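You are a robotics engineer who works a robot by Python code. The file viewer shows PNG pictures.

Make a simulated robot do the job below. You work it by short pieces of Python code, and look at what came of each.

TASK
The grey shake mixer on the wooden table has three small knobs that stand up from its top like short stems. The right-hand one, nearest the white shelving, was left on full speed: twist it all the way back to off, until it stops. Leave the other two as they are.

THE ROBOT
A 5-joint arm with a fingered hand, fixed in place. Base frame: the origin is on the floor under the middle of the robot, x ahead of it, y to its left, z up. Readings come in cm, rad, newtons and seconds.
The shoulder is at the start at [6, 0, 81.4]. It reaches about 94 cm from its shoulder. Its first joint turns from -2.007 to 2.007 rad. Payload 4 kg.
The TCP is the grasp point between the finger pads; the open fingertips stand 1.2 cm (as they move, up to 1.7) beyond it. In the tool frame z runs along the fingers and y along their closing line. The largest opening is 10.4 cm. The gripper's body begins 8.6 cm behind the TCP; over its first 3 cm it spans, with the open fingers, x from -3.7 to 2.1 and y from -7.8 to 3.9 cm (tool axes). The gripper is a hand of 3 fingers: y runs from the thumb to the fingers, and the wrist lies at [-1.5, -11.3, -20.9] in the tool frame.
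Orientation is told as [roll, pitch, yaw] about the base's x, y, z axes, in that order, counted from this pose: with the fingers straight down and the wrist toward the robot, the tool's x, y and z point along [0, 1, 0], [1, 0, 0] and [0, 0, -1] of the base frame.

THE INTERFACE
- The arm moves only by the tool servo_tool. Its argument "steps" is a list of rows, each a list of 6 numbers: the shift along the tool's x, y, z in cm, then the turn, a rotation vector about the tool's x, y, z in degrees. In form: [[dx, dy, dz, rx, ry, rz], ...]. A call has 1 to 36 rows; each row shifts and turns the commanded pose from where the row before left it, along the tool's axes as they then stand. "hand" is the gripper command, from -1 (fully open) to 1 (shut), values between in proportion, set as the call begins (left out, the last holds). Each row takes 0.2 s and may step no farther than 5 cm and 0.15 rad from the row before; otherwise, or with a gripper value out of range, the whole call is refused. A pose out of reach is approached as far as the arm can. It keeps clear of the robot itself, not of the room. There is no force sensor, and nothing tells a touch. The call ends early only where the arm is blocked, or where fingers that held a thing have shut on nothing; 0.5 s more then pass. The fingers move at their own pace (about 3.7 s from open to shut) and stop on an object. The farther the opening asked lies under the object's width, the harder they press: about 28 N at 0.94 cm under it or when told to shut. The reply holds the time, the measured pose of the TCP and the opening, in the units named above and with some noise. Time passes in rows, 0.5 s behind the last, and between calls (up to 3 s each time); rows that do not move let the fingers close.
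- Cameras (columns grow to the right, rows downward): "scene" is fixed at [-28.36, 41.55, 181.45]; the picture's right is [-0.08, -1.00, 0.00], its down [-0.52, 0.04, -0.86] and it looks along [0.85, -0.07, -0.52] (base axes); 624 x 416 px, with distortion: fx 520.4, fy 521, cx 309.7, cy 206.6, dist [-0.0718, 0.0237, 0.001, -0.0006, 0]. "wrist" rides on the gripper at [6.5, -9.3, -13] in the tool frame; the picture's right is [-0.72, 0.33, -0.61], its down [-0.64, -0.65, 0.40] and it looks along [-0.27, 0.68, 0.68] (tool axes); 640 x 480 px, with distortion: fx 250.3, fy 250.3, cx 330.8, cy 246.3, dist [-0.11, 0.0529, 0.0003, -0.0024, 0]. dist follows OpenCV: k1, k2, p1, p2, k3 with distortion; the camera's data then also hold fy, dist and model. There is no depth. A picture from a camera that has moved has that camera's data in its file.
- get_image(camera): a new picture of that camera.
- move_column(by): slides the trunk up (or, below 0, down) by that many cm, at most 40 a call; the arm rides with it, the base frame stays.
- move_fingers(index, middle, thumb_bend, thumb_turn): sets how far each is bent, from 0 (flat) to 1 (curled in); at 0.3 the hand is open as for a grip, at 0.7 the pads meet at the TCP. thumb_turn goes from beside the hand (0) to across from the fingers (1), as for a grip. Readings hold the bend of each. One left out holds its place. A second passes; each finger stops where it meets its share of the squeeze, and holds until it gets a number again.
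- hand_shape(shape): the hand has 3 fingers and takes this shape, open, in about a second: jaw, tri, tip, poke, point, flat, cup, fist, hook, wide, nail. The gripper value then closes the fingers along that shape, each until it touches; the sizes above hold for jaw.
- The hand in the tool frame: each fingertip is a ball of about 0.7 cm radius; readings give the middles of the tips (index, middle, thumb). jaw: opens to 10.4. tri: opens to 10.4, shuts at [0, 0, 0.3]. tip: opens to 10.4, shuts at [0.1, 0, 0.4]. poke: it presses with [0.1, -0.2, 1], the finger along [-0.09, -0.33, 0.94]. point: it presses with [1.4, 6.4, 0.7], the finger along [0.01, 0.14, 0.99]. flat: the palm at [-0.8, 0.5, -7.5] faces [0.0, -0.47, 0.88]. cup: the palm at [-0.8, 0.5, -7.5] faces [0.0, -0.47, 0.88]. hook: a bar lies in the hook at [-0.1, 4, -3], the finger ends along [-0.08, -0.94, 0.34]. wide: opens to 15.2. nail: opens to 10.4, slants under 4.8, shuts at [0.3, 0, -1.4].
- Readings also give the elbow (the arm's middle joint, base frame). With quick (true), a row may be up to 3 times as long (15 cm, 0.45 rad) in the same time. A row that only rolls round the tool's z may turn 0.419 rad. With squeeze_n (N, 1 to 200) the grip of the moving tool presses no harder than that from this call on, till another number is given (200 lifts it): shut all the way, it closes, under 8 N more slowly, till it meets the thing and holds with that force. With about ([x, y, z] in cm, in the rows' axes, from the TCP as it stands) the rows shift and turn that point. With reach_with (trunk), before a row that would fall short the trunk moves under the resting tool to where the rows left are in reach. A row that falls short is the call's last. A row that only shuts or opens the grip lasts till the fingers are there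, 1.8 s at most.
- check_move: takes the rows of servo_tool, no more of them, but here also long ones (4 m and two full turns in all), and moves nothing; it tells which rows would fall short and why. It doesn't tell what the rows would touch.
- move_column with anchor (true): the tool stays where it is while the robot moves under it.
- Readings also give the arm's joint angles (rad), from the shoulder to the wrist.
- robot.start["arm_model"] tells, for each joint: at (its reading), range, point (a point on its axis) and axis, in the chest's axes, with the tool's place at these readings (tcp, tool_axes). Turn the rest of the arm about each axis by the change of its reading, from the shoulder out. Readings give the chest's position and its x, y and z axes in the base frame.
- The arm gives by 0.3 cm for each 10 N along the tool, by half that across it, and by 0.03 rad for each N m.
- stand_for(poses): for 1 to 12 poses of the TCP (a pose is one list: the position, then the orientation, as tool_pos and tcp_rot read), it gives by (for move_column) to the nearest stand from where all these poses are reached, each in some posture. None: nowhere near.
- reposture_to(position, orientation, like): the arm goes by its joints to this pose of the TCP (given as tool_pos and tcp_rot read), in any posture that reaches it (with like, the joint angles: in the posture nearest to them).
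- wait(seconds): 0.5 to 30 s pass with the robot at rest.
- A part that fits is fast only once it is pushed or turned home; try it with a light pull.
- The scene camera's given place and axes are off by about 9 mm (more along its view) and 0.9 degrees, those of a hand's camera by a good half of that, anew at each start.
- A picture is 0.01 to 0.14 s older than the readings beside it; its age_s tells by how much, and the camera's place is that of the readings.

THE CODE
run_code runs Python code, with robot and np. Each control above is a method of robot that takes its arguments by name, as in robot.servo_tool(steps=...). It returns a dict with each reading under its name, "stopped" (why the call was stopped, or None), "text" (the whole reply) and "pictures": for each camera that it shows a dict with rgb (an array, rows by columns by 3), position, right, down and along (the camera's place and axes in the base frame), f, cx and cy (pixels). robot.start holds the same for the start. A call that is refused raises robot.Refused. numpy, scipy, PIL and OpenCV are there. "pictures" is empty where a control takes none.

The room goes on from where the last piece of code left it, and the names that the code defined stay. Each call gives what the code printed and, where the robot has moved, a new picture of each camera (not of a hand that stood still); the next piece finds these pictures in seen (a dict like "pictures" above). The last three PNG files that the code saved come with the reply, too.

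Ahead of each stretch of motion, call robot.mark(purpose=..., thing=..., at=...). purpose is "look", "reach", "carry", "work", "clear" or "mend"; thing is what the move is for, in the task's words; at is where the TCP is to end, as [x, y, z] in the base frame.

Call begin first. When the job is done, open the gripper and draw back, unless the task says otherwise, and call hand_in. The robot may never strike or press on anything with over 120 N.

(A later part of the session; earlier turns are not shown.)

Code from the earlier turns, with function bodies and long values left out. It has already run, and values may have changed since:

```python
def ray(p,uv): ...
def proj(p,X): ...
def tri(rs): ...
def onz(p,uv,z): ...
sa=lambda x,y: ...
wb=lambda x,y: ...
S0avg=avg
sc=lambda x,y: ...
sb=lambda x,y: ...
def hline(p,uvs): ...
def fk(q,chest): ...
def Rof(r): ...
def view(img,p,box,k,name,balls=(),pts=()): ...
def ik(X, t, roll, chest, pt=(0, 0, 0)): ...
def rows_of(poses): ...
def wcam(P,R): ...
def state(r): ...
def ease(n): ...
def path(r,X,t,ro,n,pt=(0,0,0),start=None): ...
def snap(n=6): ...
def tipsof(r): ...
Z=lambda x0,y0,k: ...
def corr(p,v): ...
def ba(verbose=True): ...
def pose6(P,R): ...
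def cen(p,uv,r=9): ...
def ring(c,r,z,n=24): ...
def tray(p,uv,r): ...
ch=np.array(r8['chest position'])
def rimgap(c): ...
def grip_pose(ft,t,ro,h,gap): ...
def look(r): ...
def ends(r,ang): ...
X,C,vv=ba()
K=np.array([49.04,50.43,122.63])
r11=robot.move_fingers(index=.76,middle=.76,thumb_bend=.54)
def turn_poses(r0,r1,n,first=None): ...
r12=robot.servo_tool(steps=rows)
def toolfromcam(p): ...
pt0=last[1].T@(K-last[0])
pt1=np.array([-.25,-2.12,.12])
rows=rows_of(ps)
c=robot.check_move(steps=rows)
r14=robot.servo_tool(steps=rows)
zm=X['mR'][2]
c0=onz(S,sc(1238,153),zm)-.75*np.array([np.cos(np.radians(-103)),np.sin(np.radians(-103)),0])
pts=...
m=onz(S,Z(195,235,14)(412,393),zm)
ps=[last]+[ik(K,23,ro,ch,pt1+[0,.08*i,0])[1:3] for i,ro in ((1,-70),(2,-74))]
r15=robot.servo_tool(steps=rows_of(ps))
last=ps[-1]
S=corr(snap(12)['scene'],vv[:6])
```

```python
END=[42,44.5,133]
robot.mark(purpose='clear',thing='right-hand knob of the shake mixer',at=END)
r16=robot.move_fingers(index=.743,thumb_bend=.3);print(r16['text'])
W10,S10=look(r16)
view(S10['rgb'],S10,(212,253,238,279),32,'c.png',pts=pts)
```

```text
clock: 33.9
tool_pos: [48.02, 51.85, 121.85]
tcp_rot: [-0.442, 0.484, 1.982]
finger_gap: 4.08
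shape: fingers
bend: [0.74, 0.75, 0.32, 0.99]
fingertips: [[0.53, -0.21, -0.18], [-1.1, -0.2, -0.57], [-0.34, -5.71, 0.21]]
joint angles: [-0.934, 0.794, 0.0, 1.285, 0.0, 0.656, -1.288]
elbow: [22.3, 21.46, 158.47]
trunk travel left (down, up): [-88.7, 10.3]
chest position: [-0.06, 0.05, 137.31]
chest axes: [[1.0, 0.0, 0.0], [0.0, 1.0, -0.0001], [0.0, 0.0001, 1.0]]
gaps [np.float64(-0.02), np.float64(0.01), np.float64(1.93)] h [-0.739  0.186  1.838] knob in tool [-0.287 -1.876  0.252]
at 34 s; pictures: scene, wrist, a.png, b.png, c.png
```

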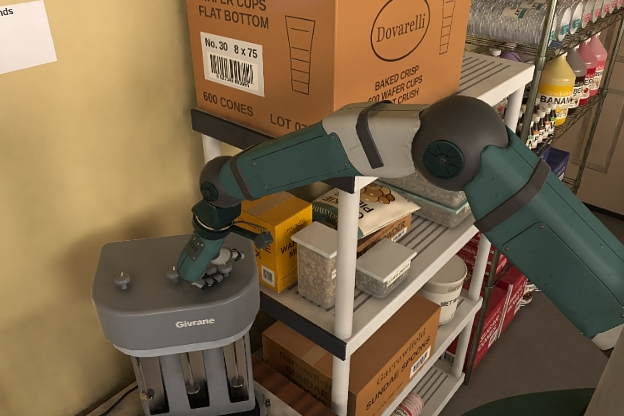

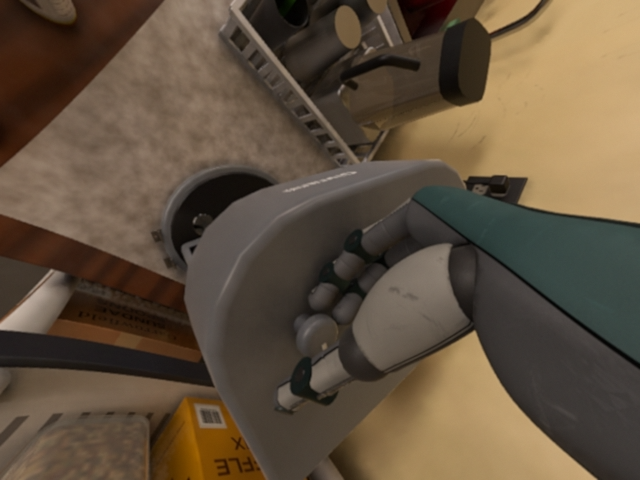

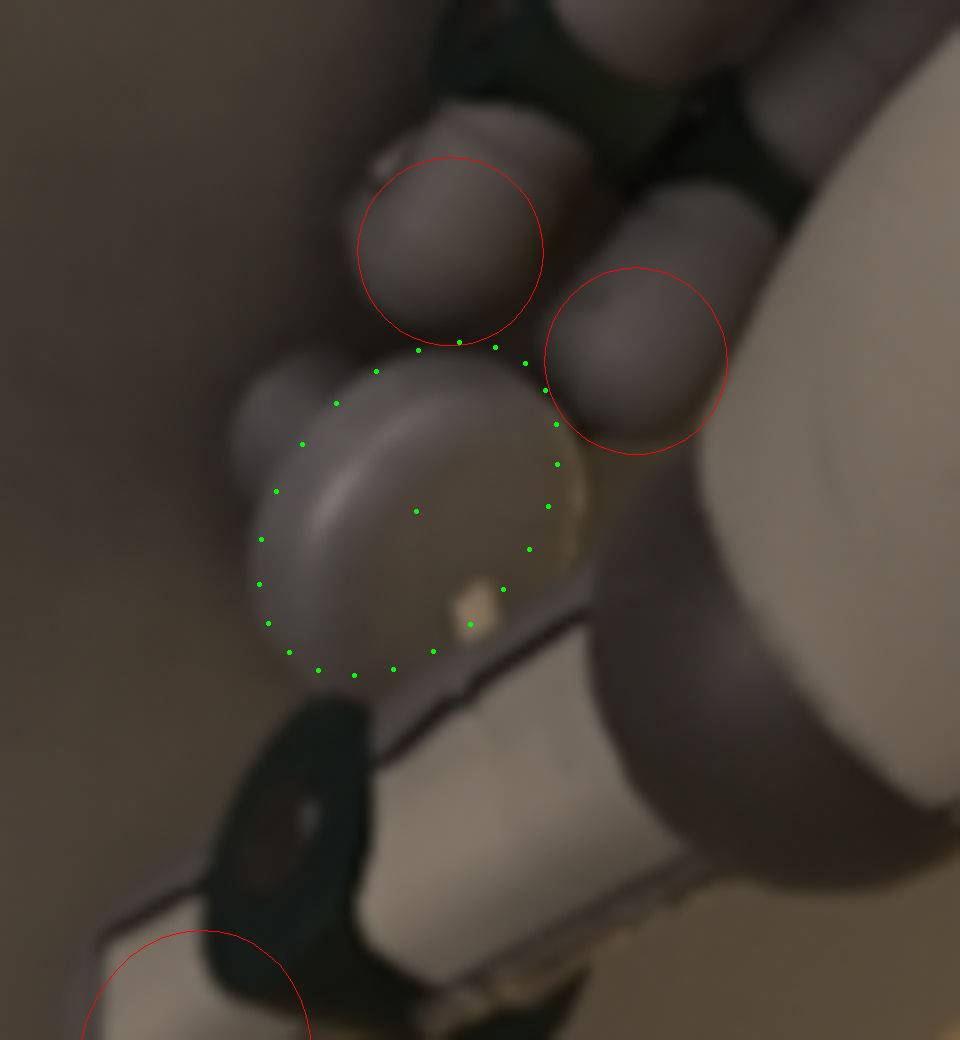

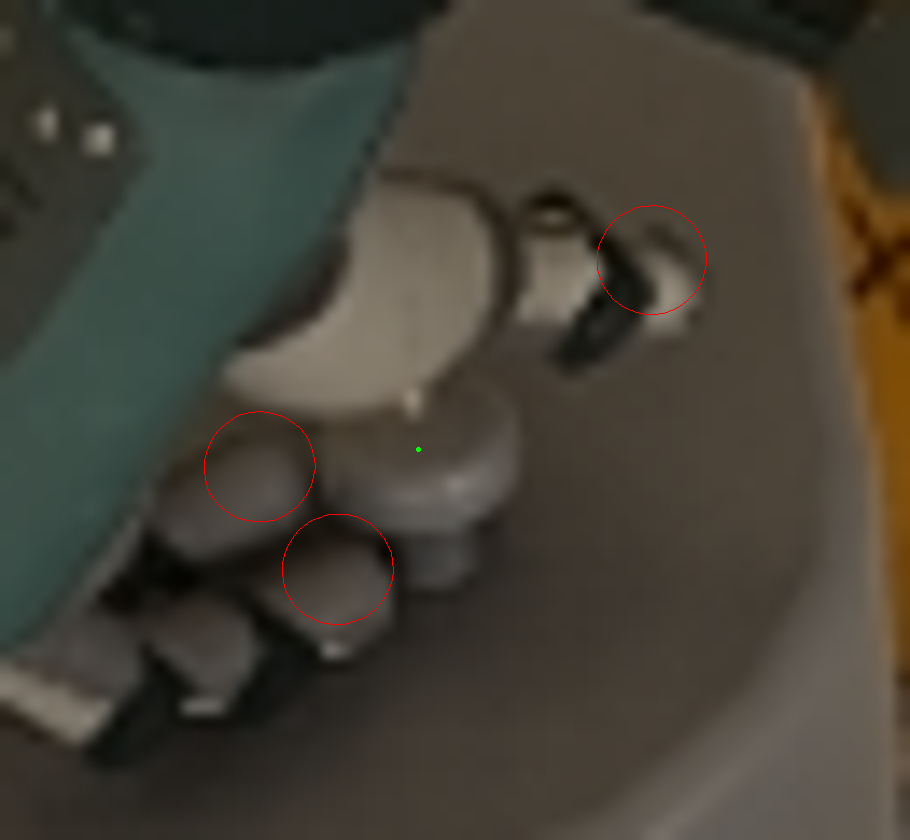

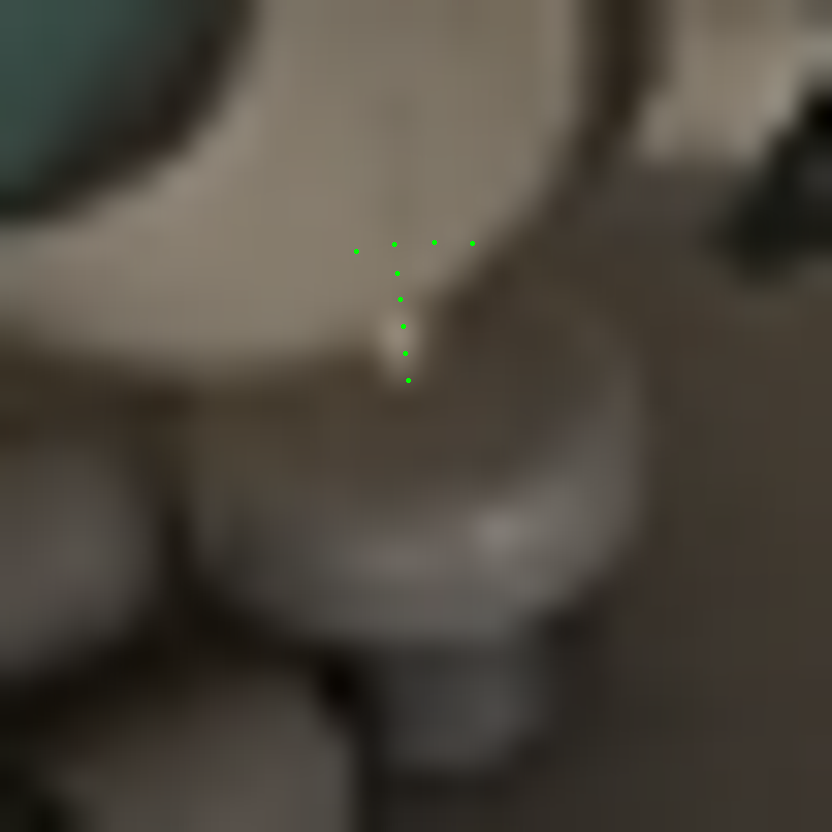

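```python
P,R,t,ro=state(r16)
o=np.array([np.cos(np.radians(148)),np.sin(np.radians(148)),0])
way=[P+o*.5+[0,0,.1],P+o*.8+[0,0,.8],P+o*.85+[0,0,2.6],P+o*.85+[-.3,-.3,5],P+o*.85+[-1.3,-1.2,7.2]]
ps=[(P,R)]+[ik(x,t,ro,ch)[1:3] for x in way]
END=[37,42,135]
rowsB,psB=path(r16,END,34,-50,7,start=(ps[-1][0],ps[-1][1],t,ro))
rowsA=rows_of(ps)
c=robot.check_move(steps=rowsA+rowsB);print(c['text'],np.abs(rowsB).max(0))
assert 'every row is in reach' in c['text']
robot.mark(purpose='clear',thing='right-hand knob of the shake mixer',at=END)
r17=robot.servo_tool(steps=rowsA);print(r17['tool_pos'],r17['stopped'])
assert r17['stopped'] is None and r17['tool_pos'][2]>128.5
r18=robot.servo_tool(steps=rowsB,hand=-1);print(r18['text'])
V=snap(12);S=corr(V['scene'],vv[:6]);W=corr(V['wrist'],vv[6:12])
view(S['rgb'],S,(105,250,245,300),10,'a.png')
view(S['rgb'],S,(212,253,238,279),32,'b.png',pts=pts)
m=onz(S,cen(S,(224,262),3),zm);print(m,np.degrees(np.arctan2(*(m-c0)[[1,0]])))
for uv in [sc(170,240),sc(689,183)]: print(cen(dict(rgb=S0avg),uv,4),cen(S,uv,4))
```

```text
every row is in reach
fingertips at the last pose, as now bent (base frame): [[36.3, 41.7, 134.9], [37.7, 42.1, 136.0], [37.7, 36.5, 136.1]] [1.66  1.594 1.458 1.143 1.258 4.485]
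[45.95, 51.33, 129.04] None
clock: 37.2
tool_pos: [36.94, 42.06, 134.96]
tcp_rot: [-0.453, 0.214, 1.645]
finger_gap: 10.35
shape: jaw
bend: [0.3, 0.3, 0.3, 0.97]
fingertips: [[0.62, 5.94, 0.27], [-1.09, 5.92, 0.38], [0.06, -6.01, 0.19]]
joint angles: [-0.969, 0.161, 0.0, 1.918, 0.0, 0.471, -0.871]
elbow: [11.12, 7.54, 170.21]
joints allow a turn about the tool's z of: [0.0, 0.0]
trunk travel left (down, up): [-88.7, 10.3]
chest position: [-0.06, 0.05, 137.31]
chest axes: [[1.0, 0.0, 0.0], [0.0, 1.0, -0.0001], [0.0, 0.0001, 1.0]]
[ 49.732  50.5   123.133] 7.532818572184785
(121.6329233680227, 273.59602649006627) (121.61722488038278, 273.57416267942585)
(173.3219696969697, 268.10227272727275) (173.31439393939394, 268.09090909090907)
at 37 s; pictures: scene, wrist, a.png, b.png
```

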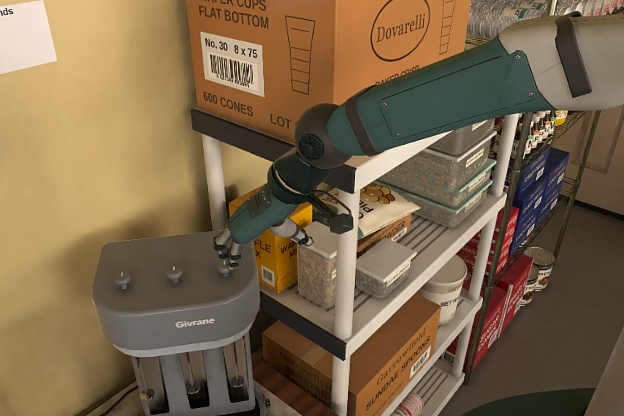

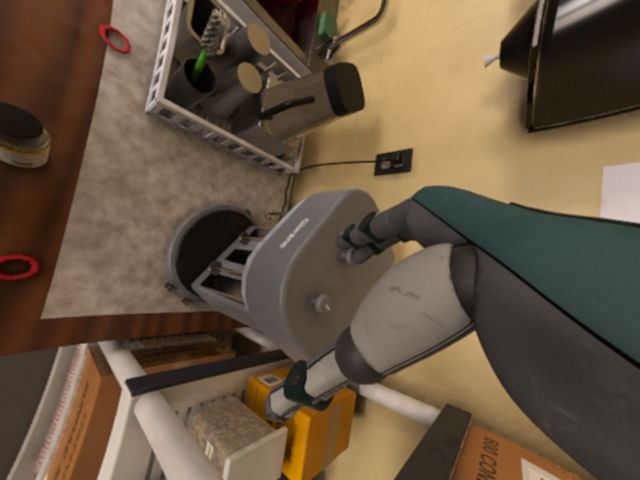

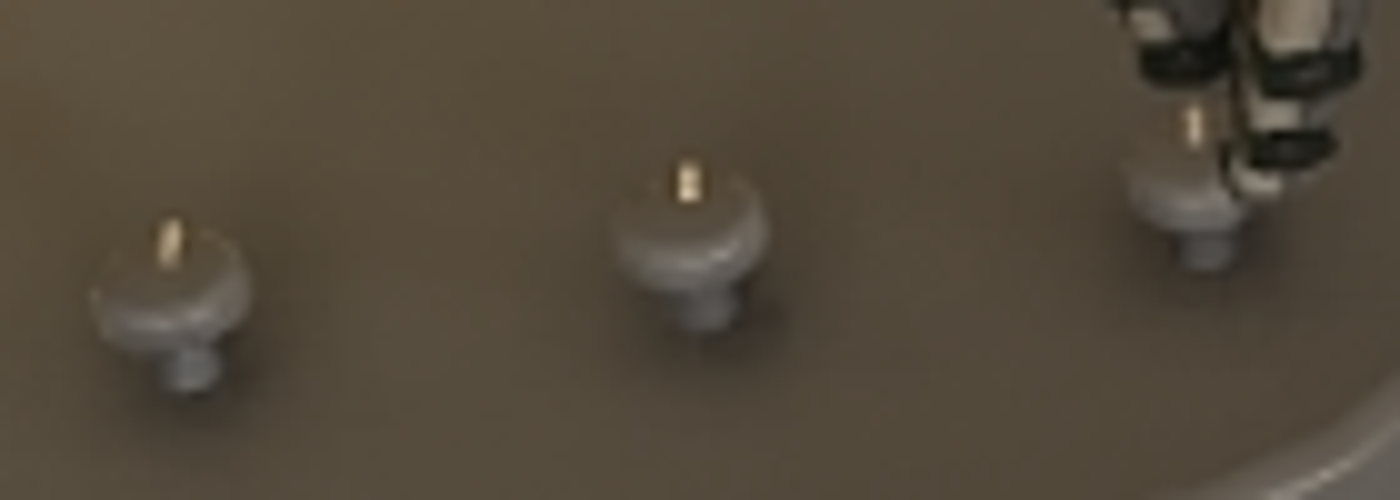

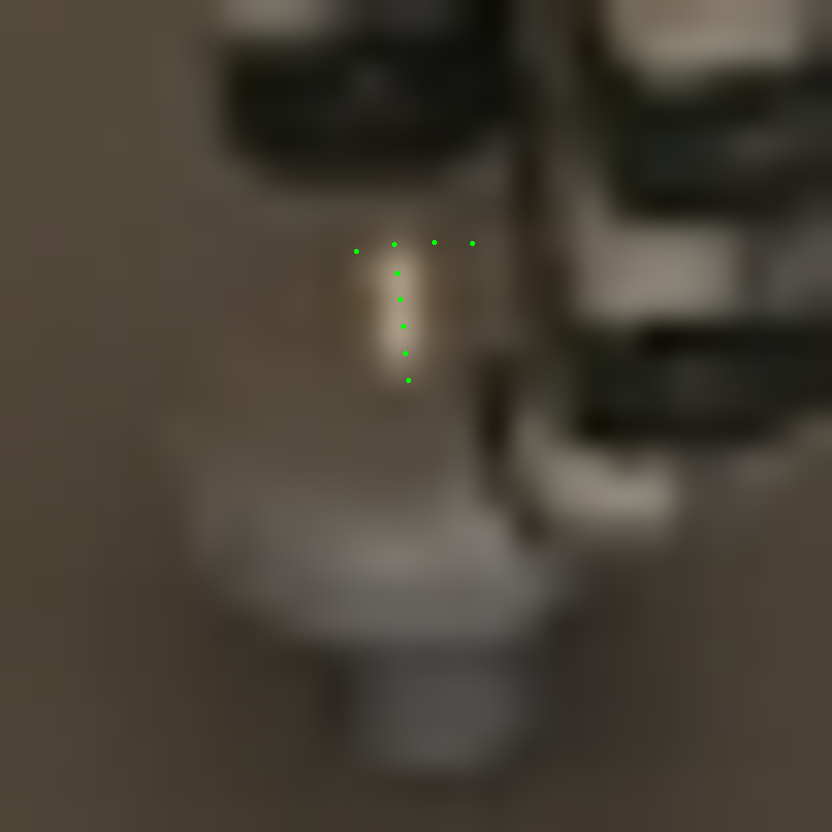

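Request:
hand_in()

```text
Handed in.
```

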